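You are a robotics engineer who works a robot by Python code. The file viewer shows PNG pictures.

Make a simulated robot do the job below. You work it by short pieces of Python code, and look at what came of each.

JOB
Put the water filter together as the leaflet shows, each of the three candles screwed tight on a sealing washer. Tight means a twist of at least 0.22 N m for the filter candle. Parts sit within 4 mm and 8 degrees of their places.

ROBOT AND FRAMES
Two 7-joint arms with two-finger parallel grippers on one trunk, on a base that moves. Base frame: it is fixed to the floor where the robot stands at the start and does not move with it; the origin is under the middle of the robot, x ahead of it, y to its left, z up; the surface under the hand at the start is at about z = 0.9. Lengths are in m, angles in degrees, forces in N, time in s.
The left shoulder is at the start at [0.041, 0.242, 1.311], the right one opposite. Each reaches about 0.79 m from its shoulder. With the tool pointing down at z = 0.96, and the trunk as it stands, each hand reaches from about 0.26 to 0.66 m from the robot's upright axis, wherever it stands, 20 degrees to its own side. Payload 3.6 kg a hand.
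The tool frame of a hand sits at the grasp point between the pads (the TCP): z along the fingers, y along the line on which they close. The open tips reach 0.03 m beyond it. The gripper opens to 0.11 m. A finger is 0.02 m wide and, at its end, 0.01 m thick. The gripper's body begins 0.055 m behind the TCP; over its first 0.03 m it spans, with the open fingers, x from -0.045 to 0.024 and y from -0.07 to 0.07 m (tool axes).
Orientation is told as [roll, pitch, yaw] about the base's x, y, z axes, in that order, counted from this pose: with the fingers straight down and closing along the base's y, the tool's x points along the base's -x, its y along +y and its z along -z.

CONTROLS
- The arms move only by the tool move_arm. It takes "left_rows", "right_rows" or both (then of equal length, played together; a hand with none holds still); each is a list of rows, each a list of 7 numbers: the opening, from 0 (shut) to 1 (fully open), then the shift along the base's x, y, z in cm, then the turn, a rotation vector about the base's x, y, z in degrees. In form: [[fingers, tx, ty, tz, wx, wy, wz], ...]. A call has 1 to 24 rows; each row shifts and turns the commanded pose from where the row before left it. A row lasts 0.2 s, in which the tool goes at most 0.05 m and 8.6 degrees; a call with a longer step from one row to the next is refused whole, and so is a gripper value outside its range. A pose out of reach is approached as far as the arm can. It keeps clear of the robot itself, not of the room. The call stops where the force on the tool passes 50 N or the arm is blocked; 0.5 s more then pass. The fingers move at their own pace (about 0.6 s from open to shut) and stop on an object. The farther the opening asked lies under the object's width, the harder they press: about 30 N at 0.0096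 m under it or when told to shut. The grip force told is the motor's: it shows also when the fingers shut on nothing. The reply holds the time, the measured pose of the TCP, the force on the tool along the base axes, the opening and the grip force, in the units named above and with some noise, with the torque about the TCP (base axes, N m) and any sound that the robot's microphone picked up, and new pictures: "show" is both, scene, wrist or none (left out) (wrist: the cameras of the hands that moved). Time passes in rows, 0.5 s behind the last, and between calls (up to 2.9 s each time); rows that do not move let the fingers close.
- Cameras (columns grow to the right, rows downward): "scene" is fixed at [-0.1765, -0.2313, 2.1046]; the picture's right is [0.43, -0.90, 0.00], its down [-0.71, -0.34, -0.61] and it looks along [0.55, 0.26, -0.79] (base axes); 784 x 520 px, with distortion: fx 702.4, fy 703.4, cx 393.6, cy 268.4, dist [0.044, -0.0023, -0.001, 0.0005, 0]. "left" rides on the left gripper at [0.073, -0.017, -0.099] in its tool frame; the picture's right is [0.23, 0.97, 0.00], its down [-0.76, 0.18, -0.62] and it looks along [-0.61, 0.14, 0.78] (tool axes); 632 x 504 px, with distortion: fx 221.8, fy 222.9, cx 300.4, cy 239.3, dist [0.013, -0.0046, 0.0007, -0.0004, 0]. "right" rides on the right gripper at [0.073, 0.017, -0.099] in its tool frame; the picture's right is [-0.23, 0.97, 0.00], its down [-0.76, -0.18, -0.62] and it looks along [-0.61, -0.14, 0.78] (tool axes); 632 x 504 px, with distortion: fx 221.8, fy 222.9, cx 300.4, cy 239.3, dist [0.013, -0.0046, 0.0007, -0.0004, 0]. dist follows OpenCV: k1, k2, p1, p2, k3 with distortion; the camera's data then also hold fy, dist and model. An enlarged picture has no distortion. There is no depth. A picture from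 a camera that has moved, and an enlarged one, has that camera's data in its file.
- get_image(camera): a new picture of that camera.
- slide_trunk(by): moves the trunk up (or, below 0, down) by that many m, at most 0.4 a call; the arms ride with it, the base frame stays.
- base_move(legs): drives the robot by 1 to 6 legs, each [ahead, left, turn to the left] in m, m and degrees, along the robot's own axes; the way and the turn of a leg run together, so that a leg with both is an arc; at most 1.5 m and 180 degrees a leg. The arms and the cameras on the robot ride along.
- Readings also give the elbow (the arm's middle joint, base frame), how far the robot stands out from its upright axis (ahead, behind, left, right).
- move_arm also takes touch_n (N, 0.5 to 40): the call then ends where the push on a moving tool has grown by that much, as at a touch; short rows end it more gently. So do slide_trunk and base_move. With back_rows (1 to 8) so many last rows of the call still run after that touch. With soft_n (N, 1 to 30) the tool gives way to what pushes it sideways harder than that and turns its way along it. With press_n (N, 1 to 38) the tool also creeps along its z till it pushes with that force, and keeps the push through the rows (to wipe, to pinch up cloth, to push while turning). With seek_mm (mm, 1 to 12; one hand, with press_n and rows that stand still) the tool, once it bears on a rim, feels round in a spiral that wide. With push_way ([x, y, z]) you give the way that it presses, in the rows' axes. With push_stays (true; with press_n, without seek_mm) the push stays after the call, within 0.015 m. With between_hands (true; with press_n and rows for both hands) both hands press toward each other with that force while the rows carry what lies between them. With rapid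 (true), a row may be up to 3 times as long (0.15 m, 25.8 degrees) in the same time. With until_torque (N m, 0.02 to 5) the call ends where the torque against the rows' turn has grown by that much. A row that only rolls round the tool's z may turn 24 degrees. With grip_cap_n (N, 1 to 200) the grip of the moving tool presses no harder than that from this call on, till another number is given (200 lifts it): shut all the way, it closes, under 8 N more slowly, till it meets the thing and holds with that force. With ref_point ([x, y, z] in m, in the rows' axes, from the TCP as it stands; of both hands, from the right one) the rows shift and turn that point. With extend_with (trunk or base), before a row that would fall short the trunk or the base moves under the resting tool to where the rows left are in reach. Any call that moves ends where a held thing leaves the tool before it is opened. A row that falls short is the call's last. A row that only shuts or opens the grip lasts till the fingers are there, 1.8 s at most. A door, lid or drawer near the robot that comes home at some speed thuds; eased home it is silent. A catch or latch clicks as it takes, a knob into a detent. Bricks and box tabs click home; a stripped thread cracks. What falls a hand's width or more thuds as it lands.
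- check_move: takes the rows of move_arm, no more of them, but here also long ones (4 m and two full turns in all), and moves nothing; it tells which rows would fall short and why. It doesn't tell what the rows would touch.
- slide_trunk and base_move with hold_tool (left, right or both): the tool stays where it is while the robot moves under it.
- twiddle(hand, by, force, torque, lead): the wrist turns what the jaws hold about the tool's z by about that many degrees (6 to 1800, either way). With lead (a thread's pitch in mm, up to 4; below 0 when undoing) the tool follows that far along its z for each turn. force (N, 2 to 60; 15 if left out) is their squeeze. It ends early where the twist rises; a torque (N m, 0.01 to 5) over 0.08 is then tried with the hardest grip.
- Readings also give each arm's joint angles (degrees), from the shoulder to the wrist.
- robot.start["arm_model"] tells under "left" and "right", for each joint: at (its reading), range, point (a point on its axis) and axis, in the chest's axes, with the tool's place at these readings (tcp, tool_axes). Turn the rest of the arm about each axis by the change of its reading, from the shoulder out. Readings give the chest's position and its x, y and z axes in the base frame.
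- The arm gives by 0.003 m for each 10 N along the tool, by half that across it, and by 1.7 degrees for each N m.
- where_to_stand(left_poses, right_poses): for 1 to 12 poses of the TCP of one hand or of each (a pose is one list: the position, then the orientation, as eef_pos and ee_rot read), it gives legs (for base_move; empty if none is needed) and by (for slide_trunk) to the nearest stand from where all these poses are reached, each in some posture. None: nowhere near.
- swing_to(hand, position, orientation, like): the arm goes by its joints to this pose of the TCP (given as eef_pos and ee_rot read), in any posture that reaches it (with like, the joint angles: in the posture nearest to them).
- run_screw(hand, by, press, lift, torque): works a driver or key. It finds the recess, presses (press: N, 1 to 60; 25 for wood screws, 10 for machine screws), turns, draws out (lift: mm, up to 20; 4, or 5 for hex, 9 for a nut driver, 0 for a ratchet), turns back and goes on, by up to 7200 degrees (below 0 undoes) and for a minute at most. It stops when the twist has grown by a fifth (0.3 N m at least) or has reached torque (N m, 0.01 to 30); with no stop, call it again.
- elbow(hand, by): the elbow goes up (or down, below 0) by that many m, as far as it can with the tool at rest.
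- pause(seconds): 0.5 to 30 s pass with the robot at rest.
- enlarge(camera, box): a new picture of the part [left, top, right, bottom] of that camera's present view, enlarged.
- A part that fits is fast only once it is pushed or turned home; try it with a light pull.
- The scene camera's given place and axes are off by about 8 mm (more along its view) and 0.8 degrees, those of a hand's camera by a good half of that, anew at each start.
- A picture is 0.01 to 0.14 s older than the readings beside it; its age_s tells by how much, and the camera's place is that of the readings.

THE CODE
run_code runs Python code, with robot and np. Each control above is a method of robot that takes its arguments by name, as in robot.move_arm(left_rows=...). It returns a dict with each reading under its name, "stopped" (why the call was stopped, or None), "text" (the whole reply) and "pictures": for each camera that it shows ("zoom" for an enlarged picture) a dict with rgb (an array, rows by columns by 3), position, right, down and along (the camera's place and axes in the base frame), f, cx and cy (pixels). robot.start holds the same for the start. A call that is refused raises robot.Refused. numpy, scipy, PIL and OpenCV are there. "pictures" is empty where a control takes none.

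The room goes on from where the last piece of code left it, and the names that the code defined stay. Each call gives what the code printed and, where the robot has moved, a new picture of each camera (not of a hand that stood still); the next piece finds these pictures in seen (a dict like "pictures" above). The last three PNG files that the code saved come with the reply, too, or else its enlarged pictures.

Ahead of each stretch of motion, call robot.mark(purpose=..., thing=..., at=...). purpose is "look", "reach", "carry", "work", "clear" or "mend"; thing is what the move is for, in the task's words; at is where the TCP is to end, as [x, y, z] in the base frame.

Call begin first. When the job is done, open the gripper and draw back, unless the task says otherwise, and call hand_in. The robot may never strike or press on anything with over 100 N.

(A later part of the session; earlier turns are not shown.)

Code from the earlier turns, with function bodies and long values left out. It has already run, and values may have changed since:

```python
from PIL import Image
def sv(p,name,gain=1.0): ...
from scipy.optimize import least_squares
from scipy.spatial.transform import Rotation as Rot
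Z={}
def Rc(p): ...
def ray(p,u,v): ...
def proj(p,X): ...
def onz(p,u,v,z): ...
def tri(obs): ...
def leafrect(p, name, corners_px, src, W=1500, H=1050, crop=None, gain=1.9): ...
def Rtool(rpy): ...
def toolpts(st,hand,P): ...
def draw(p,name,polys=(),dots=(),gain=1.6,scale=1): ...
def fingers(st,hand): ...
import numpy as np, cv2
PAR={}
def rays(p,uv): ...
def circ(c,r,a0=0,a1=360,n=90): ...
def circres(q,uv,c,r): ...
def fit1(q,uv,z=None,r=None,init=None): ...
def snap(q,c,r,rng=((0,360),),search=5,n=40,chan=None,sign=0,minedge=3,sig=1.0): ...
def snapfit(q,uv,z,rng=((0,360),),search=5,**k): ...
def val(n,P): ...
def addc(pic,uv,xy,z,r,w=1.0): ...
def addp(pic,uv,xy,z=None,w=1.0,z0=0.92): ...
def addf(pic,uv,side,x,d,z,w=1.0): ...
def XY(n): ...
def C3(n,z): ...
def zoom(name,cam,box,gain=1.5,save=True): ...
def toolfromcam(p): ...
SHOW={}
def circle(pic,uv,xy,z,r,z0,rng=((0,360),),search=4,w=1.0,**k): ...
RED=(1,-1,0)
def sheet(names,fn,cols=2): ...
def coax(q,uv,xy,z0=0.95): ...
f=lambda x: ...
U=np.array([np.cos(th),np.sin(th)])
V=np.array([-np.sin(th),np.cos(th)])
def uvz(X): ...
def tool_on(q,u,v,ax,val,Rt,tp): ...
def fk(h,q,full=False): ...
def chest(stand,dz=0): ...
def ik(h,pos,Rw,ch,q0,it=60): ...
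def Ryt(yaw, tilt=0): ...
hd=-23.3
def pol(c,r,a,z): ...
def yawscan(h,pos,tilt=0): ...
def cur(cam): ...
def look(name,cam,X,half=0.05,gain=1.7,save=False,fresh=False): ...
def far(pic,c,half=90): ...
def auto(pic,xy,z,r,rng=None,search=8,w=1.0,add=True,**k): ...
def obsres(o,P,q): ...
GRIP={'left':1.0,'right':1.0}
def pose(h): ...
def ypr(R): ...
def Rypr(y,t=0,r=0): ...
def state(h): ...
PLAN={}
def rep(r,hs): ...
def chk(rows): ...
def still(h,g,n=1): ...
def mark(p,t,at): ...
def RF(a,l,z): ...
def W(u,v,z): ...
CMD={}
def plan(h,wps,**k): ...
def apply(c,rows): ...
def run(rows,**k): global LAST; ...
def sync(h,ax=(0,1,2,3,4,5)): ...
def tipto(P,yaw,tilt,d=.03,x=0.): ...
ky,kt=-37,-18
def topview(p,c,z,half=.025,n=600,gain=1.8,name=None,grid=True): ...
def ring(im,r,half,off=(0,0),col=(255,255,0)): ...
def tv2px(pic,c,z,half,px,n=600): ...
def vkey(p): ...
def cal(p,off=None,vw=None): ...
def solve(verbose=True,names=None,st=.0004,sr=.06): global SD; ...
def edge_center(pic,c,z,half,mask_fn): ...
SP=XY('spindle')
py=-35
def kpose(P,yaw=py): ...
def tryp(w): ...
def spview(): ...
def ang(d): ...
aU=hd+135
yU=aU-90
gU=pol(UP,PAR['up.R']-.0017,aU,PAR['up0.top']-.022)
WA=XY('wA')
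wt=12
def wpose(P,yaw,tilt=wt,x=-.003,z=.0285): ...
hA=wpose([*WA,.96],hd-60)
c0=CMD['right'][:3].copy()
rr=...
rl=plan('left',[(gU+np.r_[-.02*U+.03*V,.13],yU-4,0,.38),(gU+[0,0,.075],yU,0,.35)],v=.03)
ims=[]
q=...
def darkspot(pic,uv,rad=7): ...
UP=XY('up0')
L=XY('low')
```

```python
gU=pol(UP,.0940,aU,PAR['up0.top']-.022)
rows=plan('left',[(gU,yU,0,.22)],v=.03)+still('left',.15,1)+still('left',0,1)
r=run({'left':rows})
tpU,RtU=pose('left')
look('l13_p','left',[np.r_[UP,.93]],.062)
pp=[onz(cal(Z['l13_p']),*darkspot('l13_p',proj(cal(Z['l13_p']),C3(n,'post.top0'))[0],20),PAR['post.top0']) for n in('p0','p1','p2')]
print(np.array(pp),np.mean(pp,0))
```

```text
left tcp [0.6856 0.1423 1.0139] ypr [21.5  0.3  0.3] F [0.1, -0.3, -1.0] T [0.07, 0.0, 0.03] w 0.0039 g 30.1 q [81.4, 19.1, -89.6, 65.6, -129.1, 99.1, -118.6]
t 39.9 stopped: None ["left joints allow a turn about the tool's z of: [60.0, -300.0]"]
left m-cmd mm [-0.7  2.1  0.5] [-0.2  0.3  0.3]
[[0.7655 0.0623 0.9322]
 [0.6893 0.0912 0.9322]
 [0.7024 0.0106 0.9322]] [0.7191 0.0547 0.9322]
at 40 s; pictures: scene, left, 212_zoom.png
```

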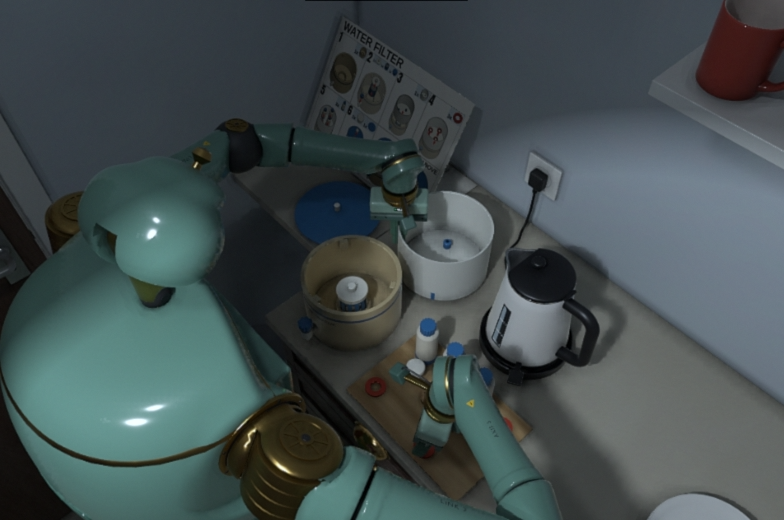

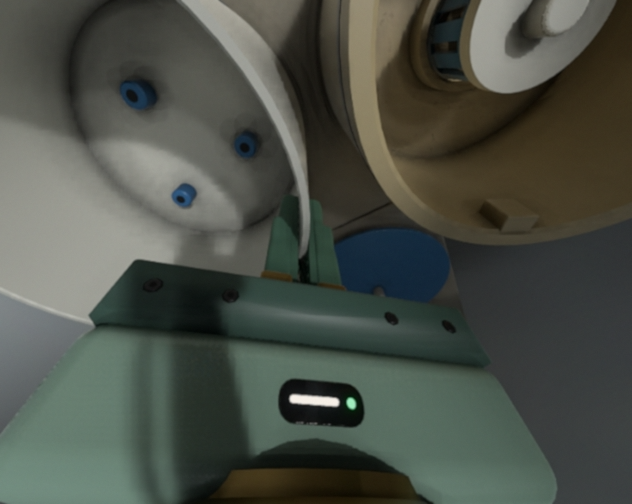

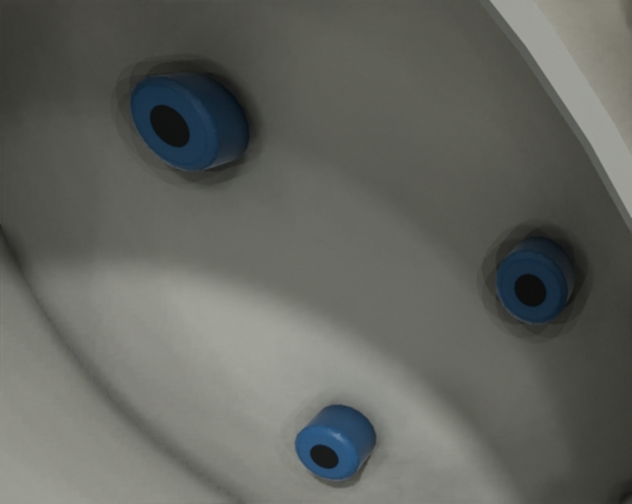

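```python
cU=np.mean(pp,0); aP=np.mean([(ang(p[:2]-cU[:2])-120*i+180)%360-180 for i,p in enumerate(pp)]); print(aP)
# tank frame: origin at rim centre, x toward post 0
Ttool_p=RtU.T@(np.r_[cU[:2],PAR['up0.top']]-tpU); Ttool_R=RtU.T@Rot.from_euler('z',aP,degrees=True).as_matrix()
aT=ang(XY('spindle')-L); print(aT)
HU=.1255  # rim above shoulder
def tankgoal(dz,dyaw=0):
    Rg=Rot.from_euler('z',aT-180+dyaw,degrees=True).as_matrix()@Ttool_R.T
    p=np.r_[L,PAR['low.top']+HU+dz]-Rg@Ttool_p; return p,ypr(Rg)
pH,eH=tankgoal(.04); print(pH,eH)
c0=CMD['left'][:3].copy()
mark('carry','upper tank',tankgoal(0)[0])
rows=plan('left',[(c0+[0,0,.08],yU,0,None),(c0+np.r_[(pH-c0)[:2]*.1,pH[2]-c0[2]+.003],yU-3,0,None),(c0+np.r_[(pH-c0)[:2]*.6,pH[2]-c0[2]+.012],yU+.6*(eH[0]-yU),0,None),(pH,eH[0],0,None)],v=.028,w=5)
print(np.array([np.r_[uvz(y),y[3:]] for y in PLAN['left']])); chk({'left':rows})
r=run({'left':rows})
look('s14_a','scene',[np.r_[L,1.19],np.r_[L,1.0]],.1,1.3,True)
```

```text
9.26806003563172
156.14717534791677
[0.5605 0.2675 1.1691] [-11.6424   0.2539   0.2788]
[[  0.575    0.4      1.013   21.7      0.       0.       0.    ]
 [  0.575    0.4      1.03    21.7      0.       0.       0.    ]
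 [  0.575    0.4      1.058   21.7      0.       0.       0.    ]
 [  0.575    0.4      1.085   21.7      0.       0.       0.    ]
 [  0.574    0.401    1.113   21.5231   0.       0.       0.    ]
 [  0.57     0.402    1.14    20.8453   0.       0.       0.    ]
 [  0.563    0.405    1.166   19.5084   0.       0.       0.    ]
 [  0.541    0.414    1.177   15.1968   0.       0.       0.    ]
 [  0.517    0.424    1.179   10.2716   0.       0.       0.    ]
 [  0.493    0.433    1.181    5.3465   0.       0.       0.    ]
 [  0.469    0.443    1.181    0.4215   0.       0.       0.    ]
 [  0.445    0.453    1.178   -4.5035   0.       0.       0.    ]
 [  0.42     0.463    1.172   -9.4286   0.       0.       0.    ]
 [  0.409    0.467    1.169  -11.6424   0.       0.       0.    ]]
{'left': 13} every row is in reach
left tcp [0.5602 0.2693 1.1688] ypr [-11.8   0.3   0.8] F [-0.2, -1.1, -3.0] T [0.28, -0.06, -0.02] w 0.0039 g 30.1 q [101.4, 48.6, -89.8, 119.5, -120.1, 114.6, -135.4]
t 43.0 stopped: None ["left joints allow a turn about the tool's z of: [40.0, -330.0]"]
left m-cmd mm [-0.3  1.8 -0.4] [-0.1  0.3  0.8]
at 43 s; pictures: scene, left, s14_a.png
```

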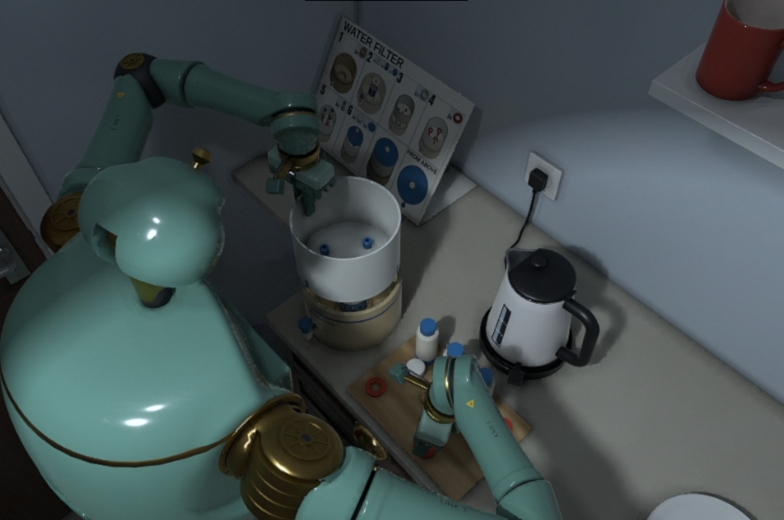

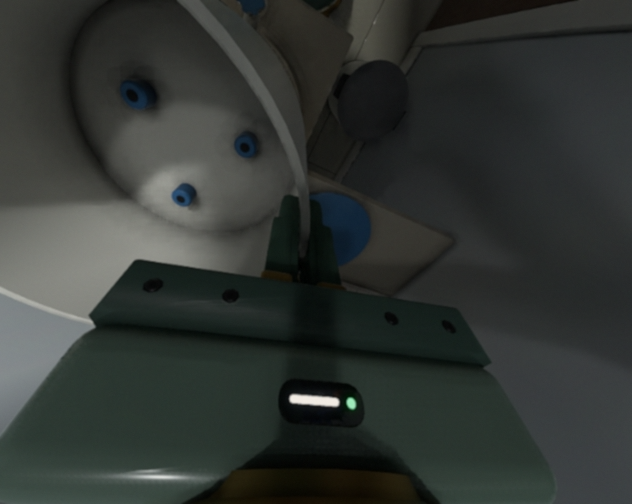

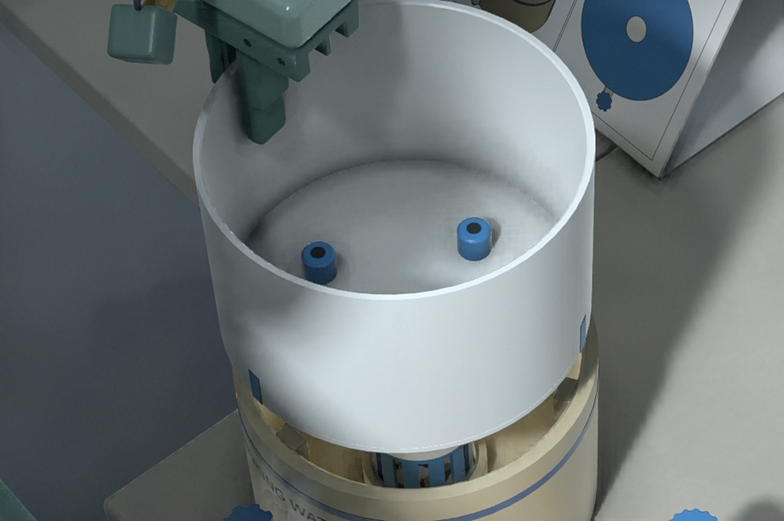

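```python
POSTD=PAR['up0.top']-PAR['post.top0']
def tankpts(x):
    R=Rot.from_euler('ZYX',x[3:6],degrees=True).as_matrix()
    return R,np.array([x[:3]+R@[.047*np.cos(np.radians(120*i)),.047*np.sin(np.radians(120*i)),-POSTD] for i in range(3)])
def tankfit(x0,posts,rims,level=False):
    def F(x):
        R,P=tankpts(x); out=[]
        for pic,i,uv in posts:
            q=cal(Z[pic]); d=np.linalg.norm(P[i]-q['position']); out+=list((proj(q,P[i])[0]-uv)/q['f']*d/.0003)
        for pic,e,r,dz in rims:
            q=dict(cal(Z[pic])); d=np.linalg.norm(x[:3]-q['position']); q['position']=R.T@(q['position']-x[:3]); q['right'],q['down'],q['along']=Rc(q)@R
            out+=list(circres(q,e,[0,0,dz],r)/q['f']*d/.0003*np.sqrt(6/len(e)))
        out+=list(x[4:6]/(.01 if level else 3))
        return np.array(out)
    s=least_squares(F,x0,loss='soft_l1',x_scale=[.001]*3+[.5]*3); return s.x,np.round(np.abs(s.fun).max(),1)
def tank_from_tool(h='left'):
    tp,Rt=pose(h); return np.r_[tp+Rt@Ttool_p,Rot.from_matrix(Rt@Ttool_R).as_euler('ZYX',degrees=True)]
x0=tank_from_tool(); R,P=tankpts(x0); print(x0)
look('l14_p','left',[P.mean(0)],.062); look('s14_b','scene',[x0[:3],x0[:3]-[0,0,.06]],.1)
posts=[('l14_p',i,darkspot('l14_p',proj(cal(Z['l14_p']),P[i])[0],22)) for i in range(3)]+[('s14_b',i,darkspot('s14_b',proj(cal(Z['s14_b']),P[i])[0],9)) for i in(0,1)]
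q=cal(Z['s14_b']); e,c,rr=snapfit(q,proj(q,circ(x0[:3],.0959,0,300,6)),x0[2],((-90,35),(120,260)),6,sign=-1); print(c,rr)
SHOW['s14_b']=[e]+[p[2] for p in posts[3:]]; SHOW['l14_p']=[p[2] for p in posts[:3]]
xT,res=tankfit(x0,posts,[('s14_b',e,PAR['up.R'],0)]); print(xT,res)
R,P=tankpts(xT); print('foot centre',xT[:3]+R@[0,0,-.134],'L',L,'yaw goal',aT-180)
print('low in scene',auto('s14_a','low','low.top','low.R',rng=((140,270),),search=5,add=False,sign=-1))
sheet(['s14_b','l14_p','s14_a'],'a.png')
```

```text
[  0.5401   0.1775   1.1895 -23.9743   0.1424   0.4725]
[0.5393 0.1764 1.1895] 0.0960239778611596
[  0.5394   0.1768   1.1899 -23.9887   0.1911   0.952 ] 0.9
foot centre [0.5399 0.179  1.0559] L [0.5406 0.1758] yaw goal -23.85282465208323
low in scene (array([0.5407, 0.1758, 1.0252]), np.float64(0.09690027729117576), 38)
at 43 s; pictures: a.png
```

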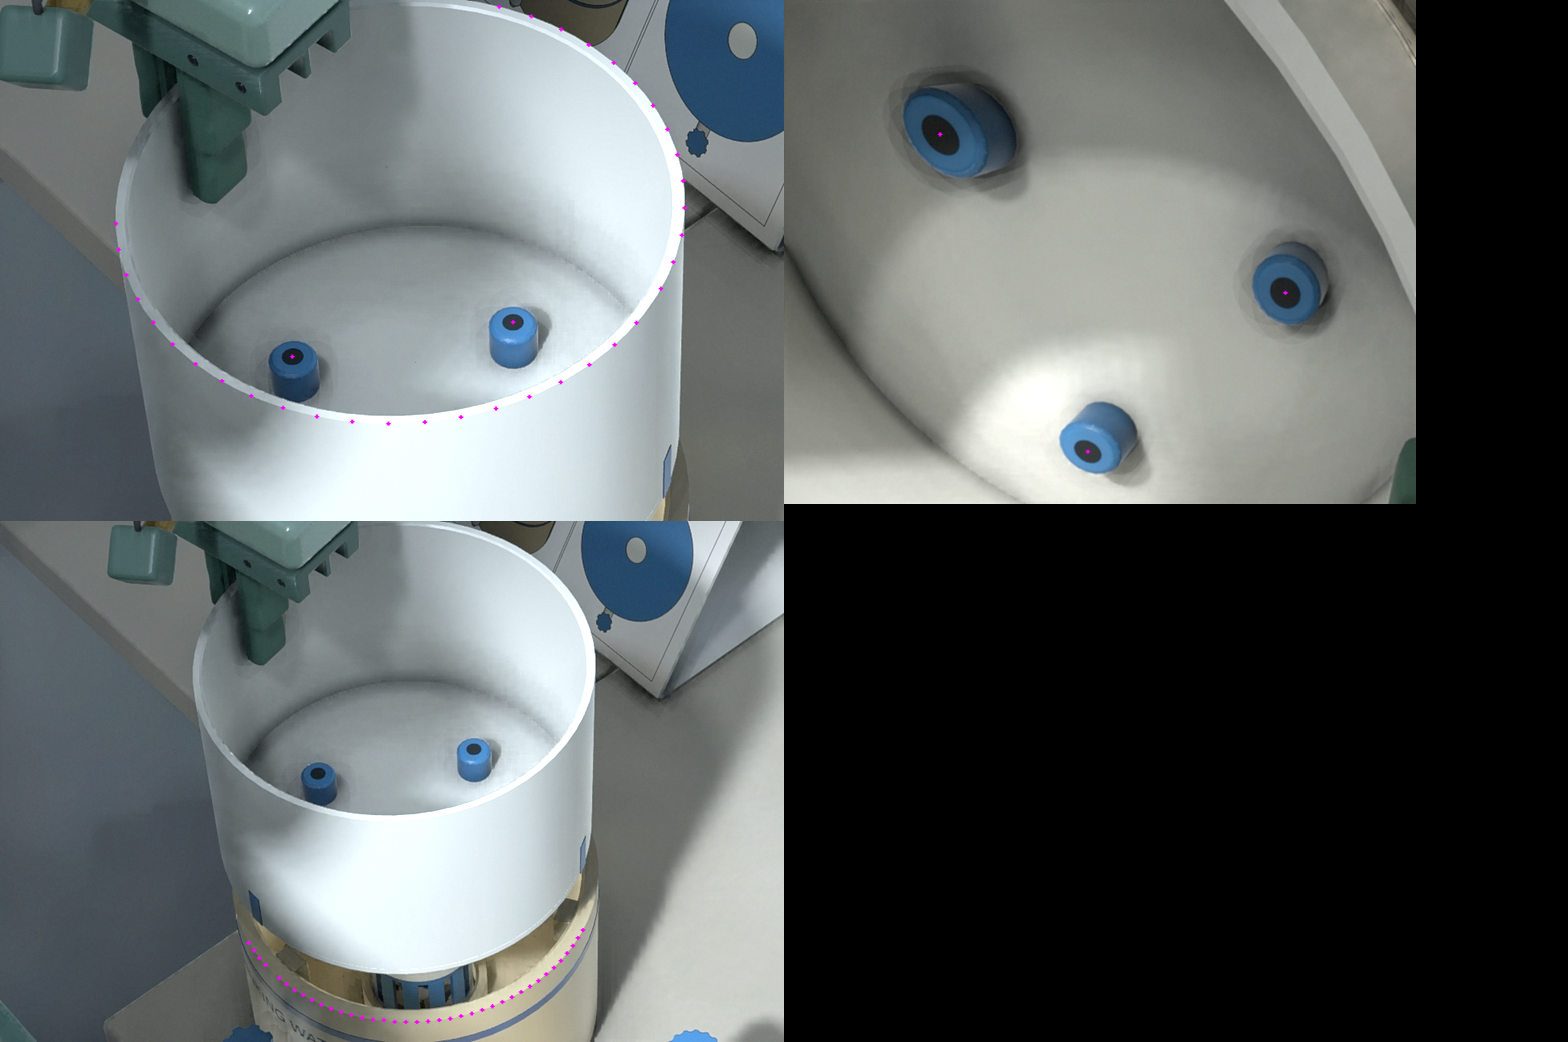

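```python
tp,Rt=pose('left'); R,_=tankpts(xT); Ttool_p=Rt.T@(xT[:3]-tp); Ttool_R=Rt.T@R
err=state('left')-CMD['left']
p1,e1=tankgoal(.016); p1=p1-err[:3]; e1=e1-err[3:]; print(p1,e1)
rows=plan('left',[(p1,e1[0],e1[1],None,e1[2])],v=.006,ease=False)+[[0,0,0,-.3,0,0,0]]*7
r=run({'left':rows},touch_n=6)
x0=tank_from_tool(); print(x0,'shoulder gap',x0[2]-HU-PAR['low.top'])
look('s15_a','scene',[np.r_[L,1.06],np.r_[L,.96]],.1,1.5,True);
```

```text
[0.5614 0.2662 1.1443] [-11.51     0.0149  -0.9709]
left tcp [0.5604 0.2675 1.1343] ypr [-11.6  -0.   -1.1] F [0.3, 0.2, -1.1] T [0.21, -0.02, -0.01] w 0.0039 g 30.1 q [94.0, 49.5, -88.3, 120.1, -124.1, 110.3, -133.4]
t 45.5 stopped: stopped in row 10 (left hand): the force on the tool changed by as much as was asked; the commanded pose now lies on the row's line, as far along as the tool got ["left joints allow a turn about the tool's z of: [40.0, -330.0]", "stopped in row 10 (left hand): the force on the tool changed by as much as was asked; the commanded pose now lies on the row's line, as far along as the tool got"]
left m-cmd mm [-1.   1.3  0. ] [-0.1 -0.  -0.1]
[  0.5398   0.1758   1.1586 -23.8568  -0.5208  -0.8245] shoulder gap 0.007893471029503774
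at 46 s; pictures: scene, left, s15_a.png
```

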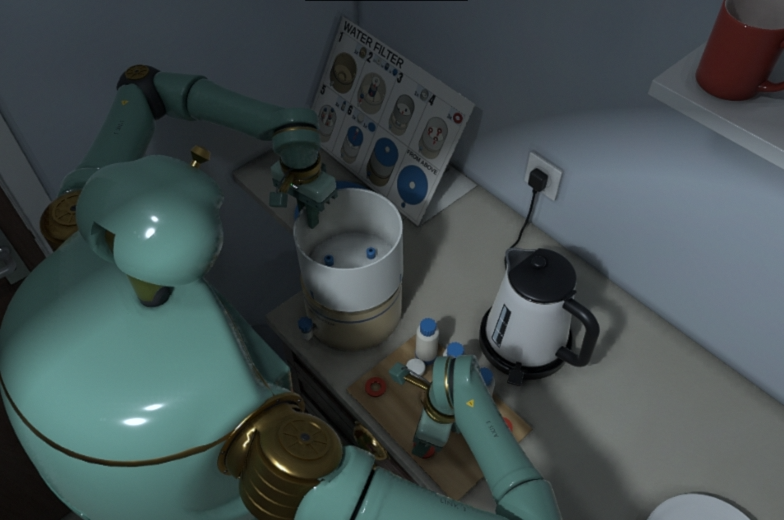

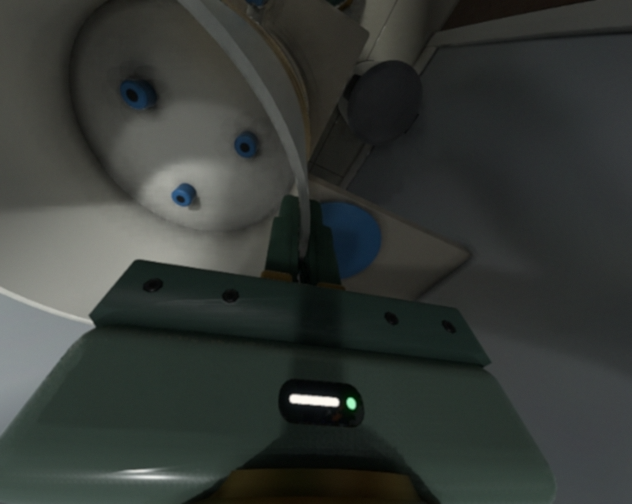

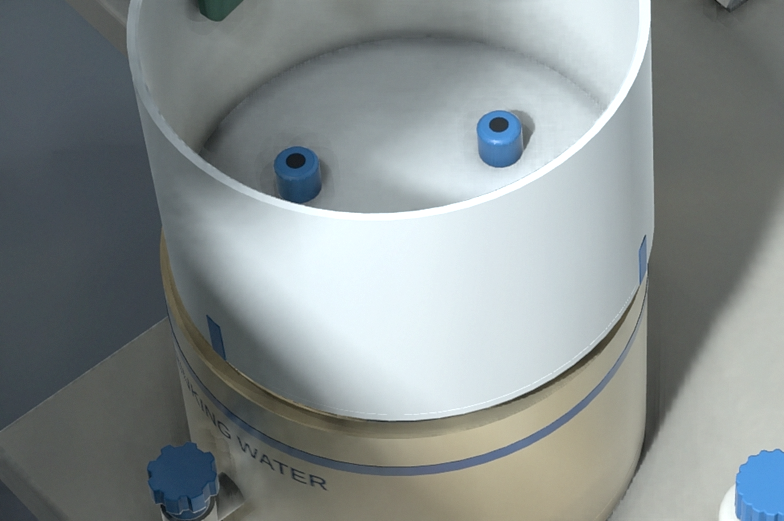

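```python
def meas_tank(x0,lcam=True,rng=((-90,20),(120,260)),level=False):
    R,P=tankpts(x0); posts=[]
    if lcam:
        look('l_p','left',[P.mean(0)],.062); posts=[('l_p',i,darkspot('l_p',proj(cal(Z['l_p']),P[i])[0],22)) for i in range(3)]
    look('s_b','scene',[x0[:3],x0[:3]-[0,0,.06]],.1)
    posts+=[('s_b',i,darkspot('s_b',proj(cal(Z['s_b']),P[i])[0],9)) for i in(0,1)]
    q=cal(Z['s_b']); e,c,rr=snapfit(q,proj(q,circ(x0[:3],.0959,0,300,6)),x0[2],rng,6,sign=-1)
    SHOW['s_b']=[e]+[p[2] for p in posts[-2:]]
    xT,res=tankfit(x0,posts,[('s_b',e,PAR['up.R'],0)],level); R,P=tankpts(xT)
    print('tank',xT,res,'foot centre',xT[:3]+R@[0,0,-.134],'L',L,'gap',xT[2]-HU-PAR['low.top']); return xT
xT=meas_tank(tank_from_tool()); print(state('left'),CMD['left'])
```

```text
tank [  0.5414   0.175    1.1591 -24.391    0.0551  -0.7287] 4.8 foot centre [0.5406 0.1735 1.0252] L [0.5406 0.1758] gap 0.008469185574768279
[  0.5604   0.2675   1.1343 -11.6397  -0.0264  -1.1162] [  0.5614   0.2662   1.1343 -11.51     0.0149  -0.9709]
at 46 s; pictures: 235_zoom.png, 236_zoom.png
```

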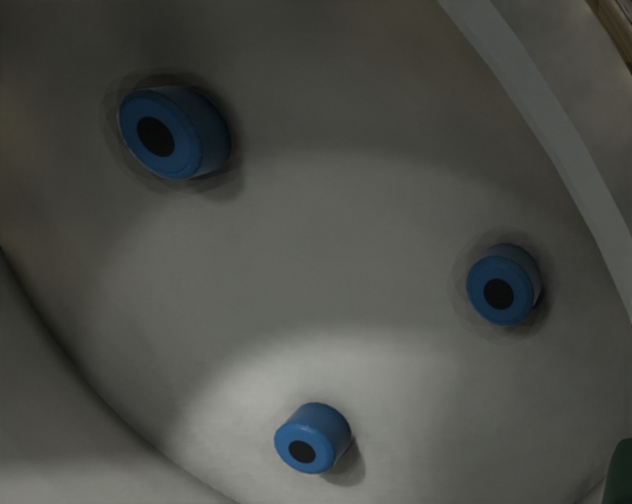

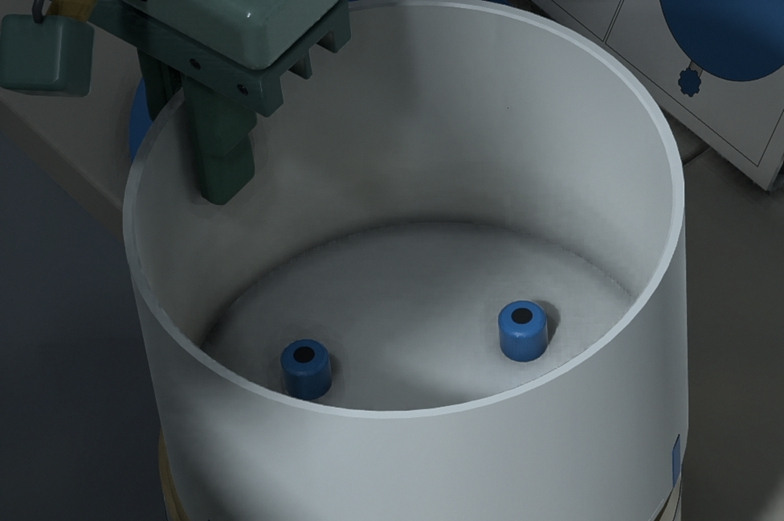

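```python
q=cal(Z['s15_a']); zs=xT[2]-HU
e=snap(q,np.r_[.5406,.1738,zs],.0958,((165,262),),6,sign=-1); print('shoulder',fit1(q,e,z=zs),len(e))
R,P=tankpts(xT)
posts=[('s_b',i,darkspot('s_b',proj(cal(Z['s_b']),P[i])[0],9)) for i in(0,1)]
xS,res=tankfit(xT,posts,[('s_b',SHOW['s_b'][0],PAR['up.R'],0),('s15_a',e,PAR['up.R'],-HU)]); R,P=tankpts(xS); print(xS,res,xS[:3]+R@[0,0,-.134])
xm=(xS+xT)/2
tp,Rt=pose('left'); R,_=tankpts(xm); Ttool_p=Rt.T@(xm[:3]-tp); Ttool_R=Rt.T@R
err=state('left')-CMD['left']
p1,e1=tankgoal(.0085); p1=p1-err[:3]; e1=e1-err[3:]; print(p1,e1,CMD['left'])
```

```text
shoulder (array([0.5437, 0.1758, 1.0336]), np.float64(0.09756080210387275)) 26
[  0.5421   0.1754   1.1588 -24.5062  -0.5227  -0.5739] 3.4 [0.5427 0.1737 1.0248]
[0.5593 0.2674 1.1357] [-10.9127   0.0985  -0.284 ] [  0.5614   0.2662   1.1343 -11.51     0.0149  -0.9709]
at 46 s; pictures: none, as the robot has not moved
```

```python
def tankpoly(q,x,r,dz,a0=0,a1=360):
    R,_=tankpts(x); return proj(q,x[:3]+circ([0,0,dz],r,a0,a1,200)@R.T)
look('s16_a','scene',[np.r_[L,1.02]+[-.05,0,0]],.075); q=cal(Z['s16_a'])
draw(q,'a.png',[tankpoly(q,xT,.0958,-HU,120,320),proj(q,circ(np.r_[L,PAR['low.top']],.0969,100,300))],dots=[proj(q,onz(cal(Z['s15_a']),*u,zs)) for u in e],gain=1.5,scale=2)
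draw(q,'b.png',gain=1.5,scale=2)
q=cal(Z['s_b']); draw(q,'c.png',[tankpoly(q,xT,.0958,0)],dots=[SHOW['s_b'][0],proj(q,tankpts(xT)[1])],gain=1.5,scale=2);
```

```text
at 46 s; pictures: a.png, b.png, c.png
```

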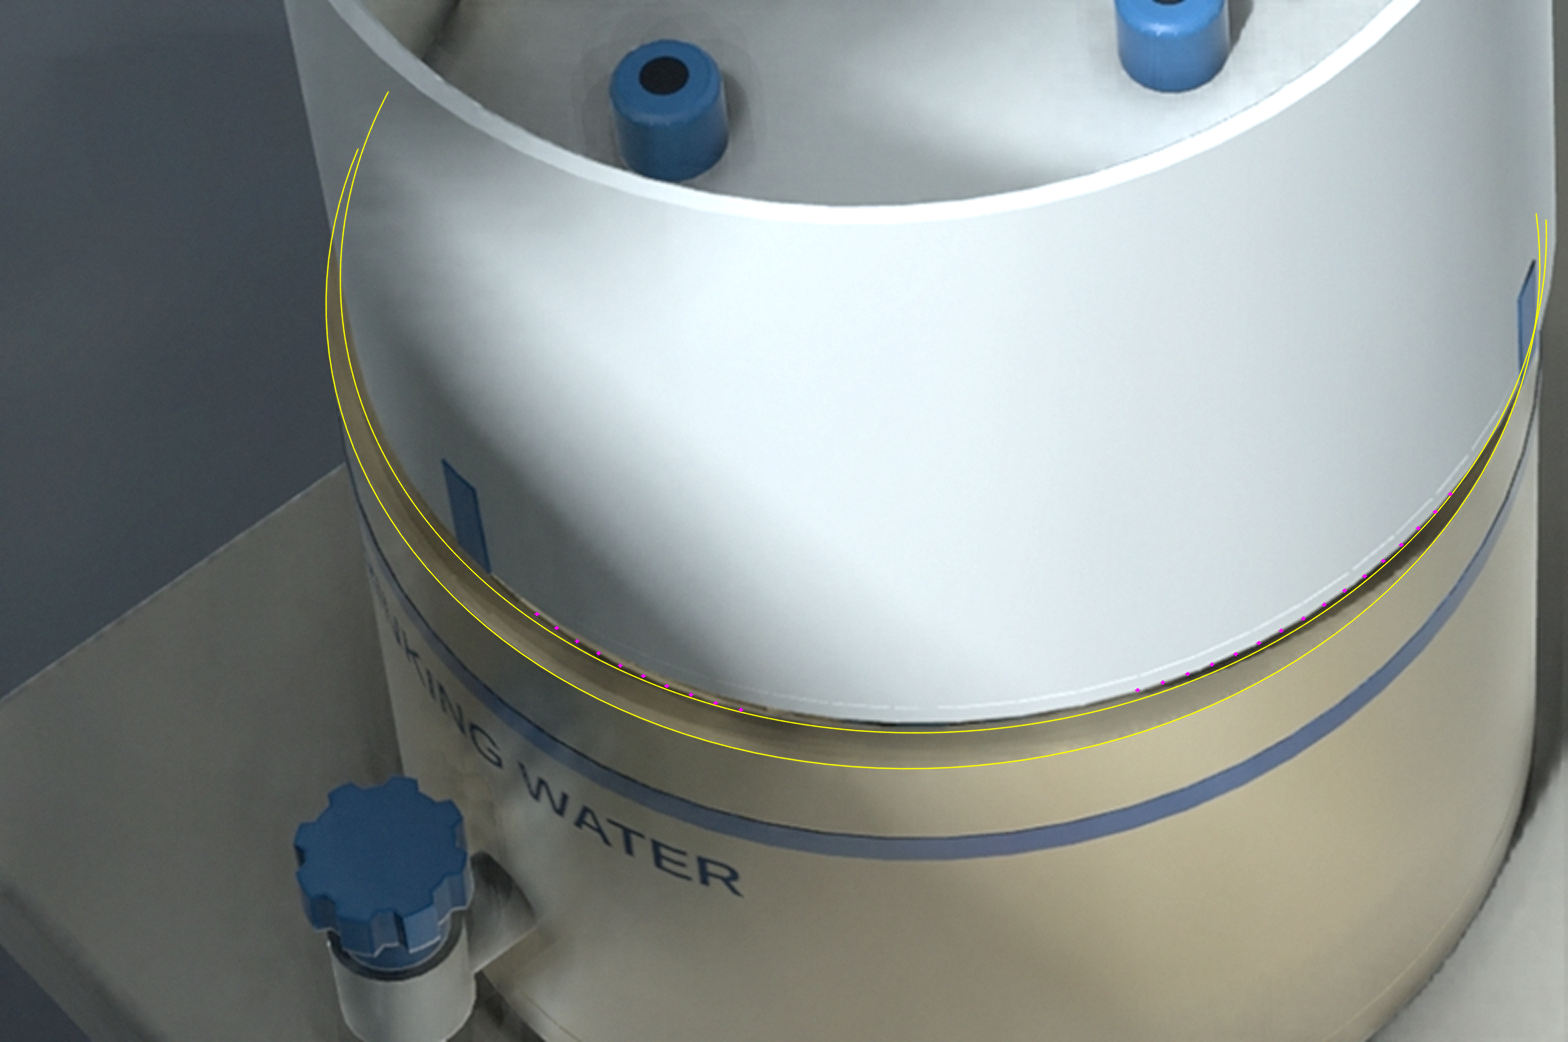

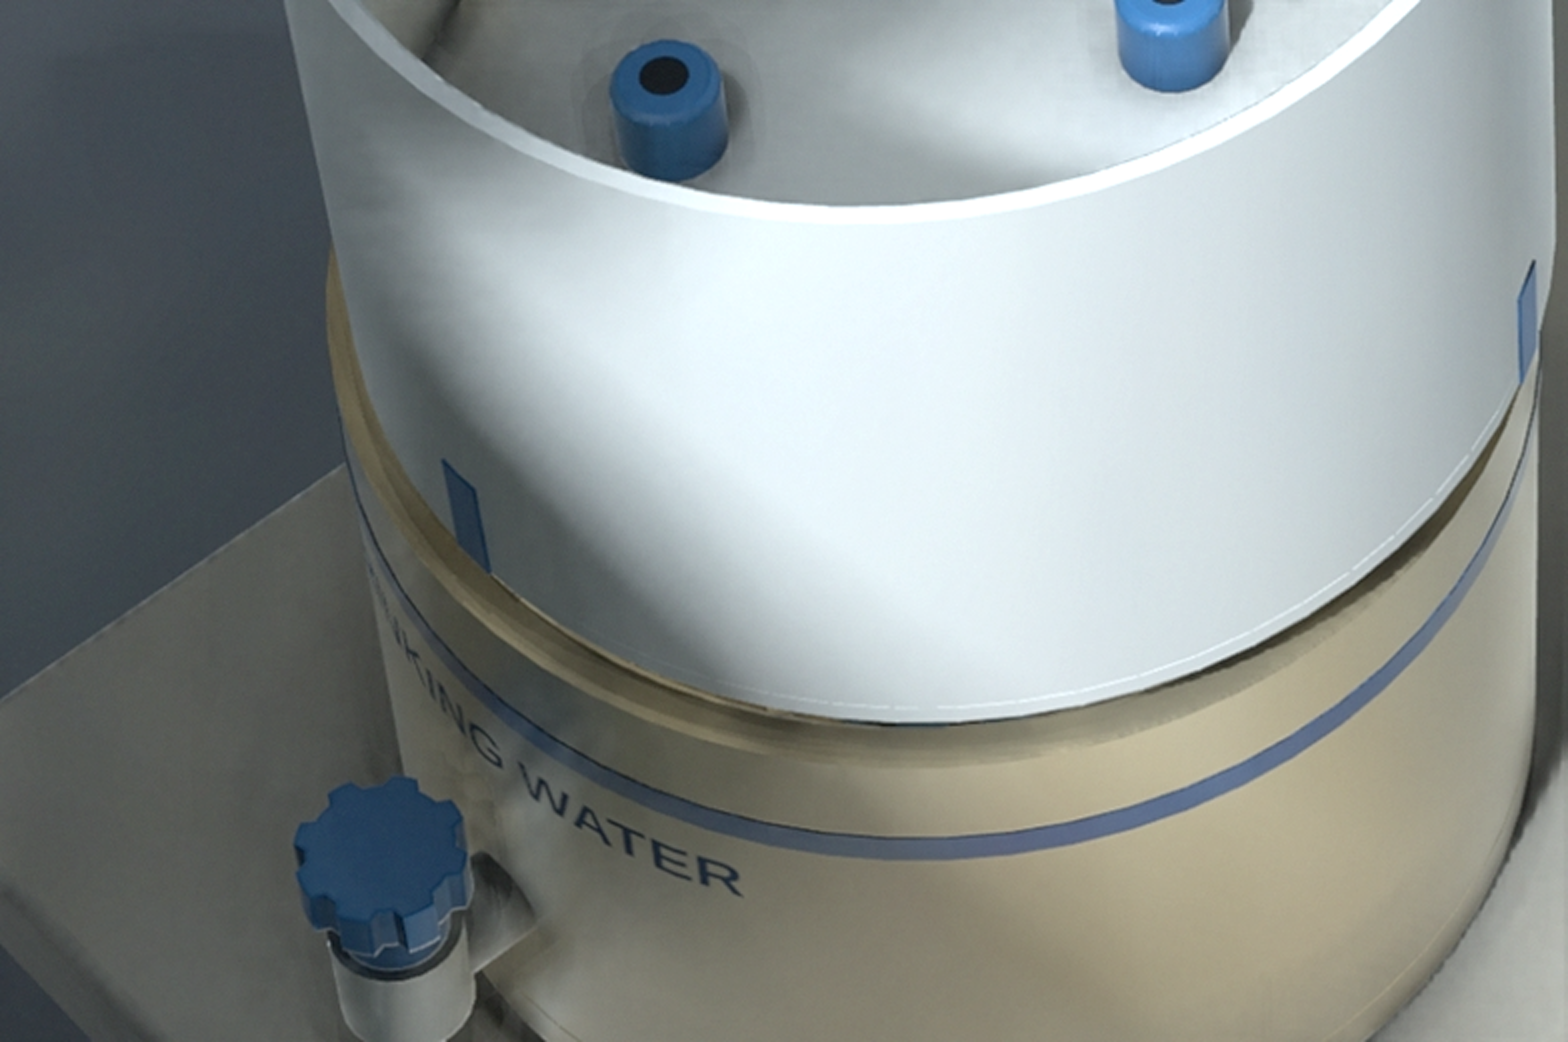

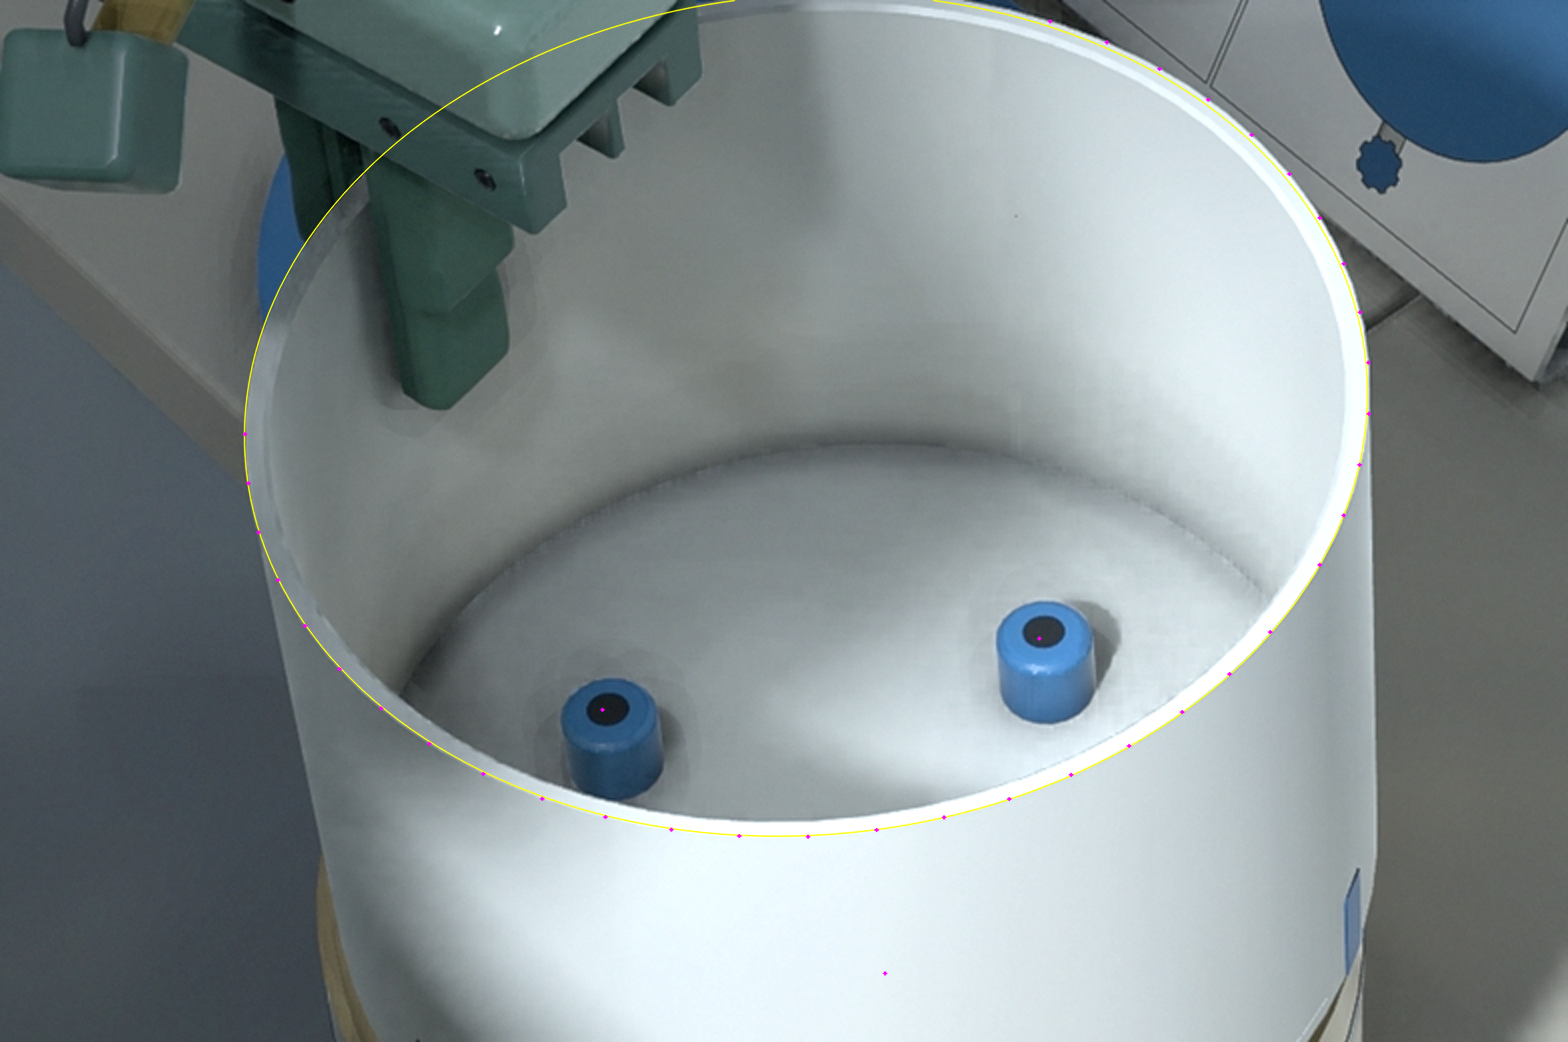

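```python
rows=plan('left',[(p1,e1[0],e1[1],None,e1[2])],n=2,ease=False)+[[0,0,0,-.2,0,0,0]]*7
r=run({'left':rows},touch_n=6)
xT=meas_tank(tank_from_tool())
look('s16_a','scene',[np.r_[L,1.02]+[-.05,0,0]],.075,1.5,True);
```

```text
left tcp [0.5595 0.2685 1.1258] ypr [-11.1   0.2  -0.4] F [-0.4, 0.0, -1.2] T [0.26, 0.02, 0.06] w 0.0039 g 29.9 q [93.1, 49.4, -89.2, 120.5, -125.1, 109.9, -132.1]
t 48.1 stopped: stopped in row 9 (left hand): the force on the tool changed by as much as was asked; the commanded pose now lies on the row's line, as far along as the tool got ["left joints allow a turn about the tool's z of: [40.0, -330.0]", "stopped in row 9 (left hand): the force on the tool changed by as much as was asked; the commanded pose now lies on the row's line, as far along as the tool got"]
left m-cmd mm [0.2 1.2 0. ] [-0.1  0.1 -0.1]
tank [  0.5399   0.1758   1.1483 -23.284   -0.1935  -0.1053] 1.9 foot centre [0.5402 0.1754 1.0143] L [0.5406 0.1758] gap -0.002391380431938872
at 48 s; pictures: scene, left, s16_a.png
```

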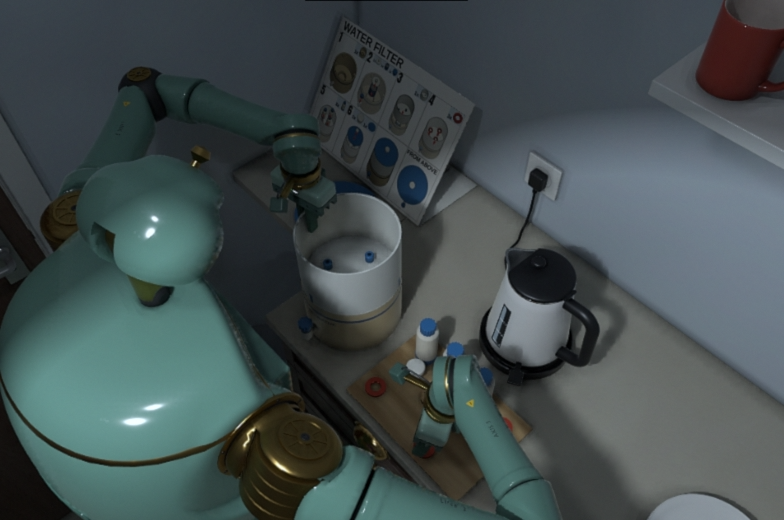

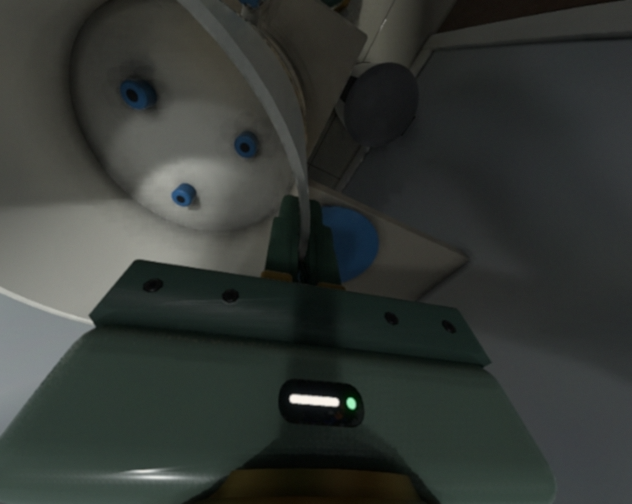

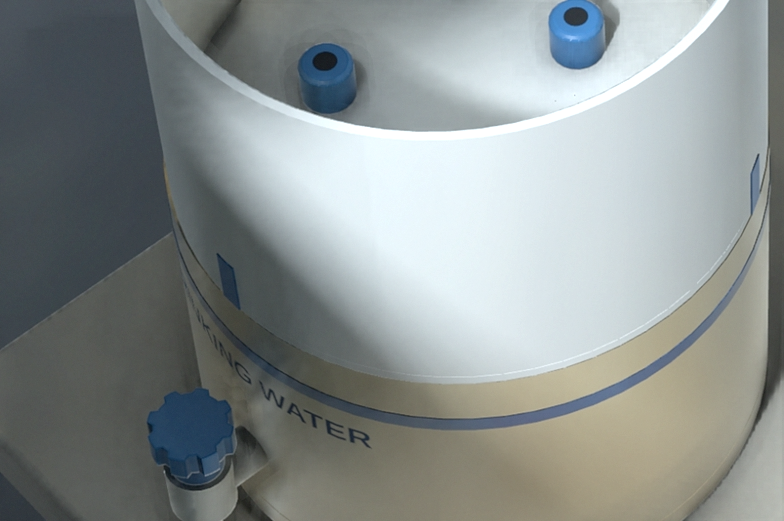

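```python
xT[4:6]=0; R,POST=tankpts(xT); print(POST); FLOOR=POST[0,2]-.0159
def longrows(h,poses,c=None):
    c=CMD[h] if c is None else c; rows=[]
    for p,y,t in poses:
        n=max(1,int(np.ceil(abs(y-c[3])/60))); c1=np.r_[p,y,t,0]
        for i in range(n):
            a=c+(c1-c)*i/n; b=c+(c1-c)*(i+1)/n
            rows.append([.4]+[float(x) for x in np.r_[(b[:3]-a[:3])*100,Rot.from_matrix(Rypr(*b[3:])@Rypr(*a[3:]).T).as_rotvec(degrees=True)]])
        c=c1
    return rows
def clear_in_tank(p,y,t,c=None,rim=None):
    c=xT[:2]; rim=xT[2]; R=Ryt(y,t)
    pts=np.array([[x,s,z] for x in(.024,-.045) for s in(-.057,.057) for z in np.linspace(-.055,-.12,14)]); X=p+pts@R.T; X=X[X[:,2]<rim+.002]
    return .0919-np.linalg.norm(X[:,:2]-c,axis=1).max() if len(X) else 1
for i,ys in((1,[-83.3]),(0,[-203.3]),(2,[36.7,28,20,-323.3,-314,-306])):
    for y in ys:
        p=wpose([*POST[i,:2],FLOOR+.0025],y)
        print(i,y,'clear',round(clear_in_tank(p,y,wt),4),end=' ')
        chk({'right':longrows('right',[(W(.35,.15,1.2),(y-83)/2,wt),(p+[0,0,.15],y,wt),(p,y,wt)])})
```

```text
[[0.5831 0.1572 1.0451]
 [0.5344 0.2225 1.0451]
 [0.5022 0.1477 1.0451]]
1 -83.3 clear 0.0119 {'right': 3} right hand would fall short: row 2, 3 (row 2: the arm would meet the other arm; short by 0.066 m and 0.0 degrees; the last pose is in reach with the trunk moved by 0.1 m; with extend_with the robot looks for a place from which the rows are in reach)
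0 -203.3 clear 0.0119 {'right': 4} right hand would fall short: row 3, 4 (row 3: the arm would meet the other arm; short by 0.014 m and 3.0 degrees; the last pose is in reach with the trunk moved by -0.05 m; with extend_with the robot looks for a place from which the rows are in reach)
2 36.7 clear 0.0119 {'right': 4} right hand would fall short: row 3, 4 (row 3: joint 7 at its end (1 is at the shoulder); short by 0.064 m and 20.0 degrees; the last pose is in reach with the trunk moved by -0.1 m; with extend_with the robot looks for a place from which the rows are in reach)
2 28 clear 0.0071 {'right': 3} right hand would fall short: row 2, 3 (row 2: joint 7 at its end (1 is at the shoulder); short by 0.045 m and 13.0 degrees; the last pose is in reach with the trunk moved by -0.05 m; with extend_with the robot looks for a place from which the rows are in reach)
2 20 clear 0.003 {'right': 3} right hand would fall short: row 2, 3 (row 2: joint 7 at its end (1 is at the shoulder); short by 0.026 m and 7.0 degrees; another posture of the arm reaches the last pose; with extend_with the robot looks for a place from which the rows are in reach)
2 -323.3 clear 0.0119 {'right': 6} right hand would fall short: row 6 (row 6: the arm would meet the other arm; short by 0.07 m and 0.0 degrees; the last pose is in reach with the trunk moved by -0.1 m; with extend_with the robot looks for a place from which the rows are in reach)
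2 -314 clear 0.0068 {'right': 5} right hand would fall short: row 5 (row 5: the arm would meet the other arm; short by 0.08 m and 0.0 degrees; the last pose is in reach with the trunk moved by -0.1 m; with extend_with the robot looks for a place from which the rows are in reach)
2 -306 clear 0.0028 {'right': 5} right hand would fall short: row 5 (row 5: the arm would meet the other arm; short by 0.089 m and 0.0 degrees; the last pose is in reach with the trunk moved by -0.1 m; with extend_with the robot looks for a place from which the rows are in reach)
at 48 s; pictures: scene
```

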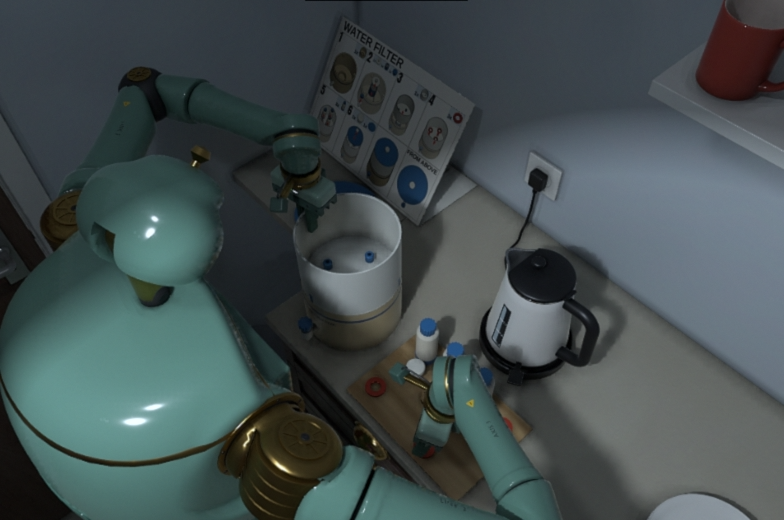

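```python
print(auto('r12_a','wA','wA.top','w.R',chan=RED,sign=-1,search=15,add=False))
q=cal(Z['r9_w']); print('washer lower edge',coax(q,[(225,128),(290,117),(370,140),(450,195),(510,275)],np.array([.3221,-.0716]),.909))
WA=np.array([.3217,-.0703])
c0=CMD['left'][:3].copy(); y0=CMD['left'][3]; GRIP['left']=.22
rl=still('left',.22,1)+plan('left',[(c0+[0,0,.055],y0,0,.25),(c0+np.r_[.03*U+.06*V,.10],y0+8,0,.3),(RF(.49,.33,1.19),hd+35,0,.3)],v=.03)
print(np.array([np.r_[uvz(y),y[3:]] for y in PLAN['left']]))
pA=wpose([*WA,.9111],hd-60); print(pA)
rr=plan('right',[(pA+[0,0,.006],hd-60,wt,.48)],v=.012)
mark('reach','sealing washer',pA)
r=run({'left':rl,'right':[[GRIP['right']]+[0.]*6]*(len(rl)-len(rr))+rr})
r=run({'right':[[.48,0,0,-.2,0,0,0]]*5},touch_n=2.5)
look('r17_a','right',[C3('wA','wA.top')],.035,2,True);
```

```text
(array([ 0.3218, -0.0705,  0.9137]), np.float64(0.0199028701631308), 40)
washer lower edge (array([0.9098, 0.021 ]), np.float64(3.6))
[[  0.408    0.467    1.126  -10.9127   0.0985  -0.284    0.22  ]
 [  0.408    0.467    1.142  -10.9127   0.0619  -0.1785   0.2276]
 [  0.408    0.467    1.17   -10.9127   0.0082  -0.0237   0.2425]
 [  0.411    0.473    1.196  -10.1168   0.       0.       0.2641]
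 [  0.419    0.493    1.213   -7.6319   0.       0.       0.2835]
 [  0.431    0.516    1.224   -4.5845   0.       0.       0.2973]
 [  0.447    0.538    1.225   -0.9413   0.       0.       0.3   ]
 [  0.465    0.559    1.221    2.8915   0.       0.       0.3   ]
 [  0.483    0.577    1.212    6.6621   0.       0.       0.3   ]
 [  0.501    0.593    1.198   10.2038   0.       0.       0.3   ]
 [  0.509    0.599    1.19    11.7      0.       0.       0.3   ]]
[ 0.322  -0.0733  0.9396]
left tcp [0.7037 0.3496 1.1899] ypr [11.4  0.2  0.4] F [0.2, 0.8, -0.1] T [-0.02, -0.01, -0.03] w 0.0329 g 0.0 q [104.3, 54.1, -93.5, 91.5, -122.9, 117.6, -147.4]
right tcp [ 0.3231 -0.0722  0.945 ] ypr [-83.4  12.3  -0.2] F [0.5, 0.0, -0.3] T [-0.02, 0.0, 0.01] w 0.0534 g 0.0 q [60.1, 58.5, -89.6, 122.9, -133.5, 82.3, -78.4]
t 51.0 stopped: None ["left joints allow a turn about the tool's z of: [30.0, -340.0]", "right joints allow a turn about the tool's z of: [280.0, -100.0]"]
left m-cmd mm [-0.5  0.6 -0.1] [-0.3  0.2  0.4]
right m-cmd mm [ 1.   1.1 -0.6] [-0.1  0.3 -0.2]
right tcp [ 0.3234 -0.0733  0.9394] ypr [-83.4  12.3  -0.2] F [-0.8, -0.9, 1.8] T [-0.01, 0.0, 0.02] w 0.0537 g 0.0 q [59.6, 58.3, -89.8, 122.2, -133.7, 81.6, -78.4]
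t 52.5 stopped: stopped in row 5 (right hand): the force on the tool changed by as much as was asked; the commanded pose now lies on the row's line, as far along as the tool got ["right joints allow a turn about the tool's z of: [280.0, -100.0]", "stopped in row 5 (right hand): the force on the tool changed by as much as was asked; the commanded pose now lies on the row's line, as far along as the tool got"]
right m-cmd mm [ 1.4 -0.   0. ] [-0.1  0.3 -0.2]
at 52 s; pictures: scene, right, left, r17_a.png
```

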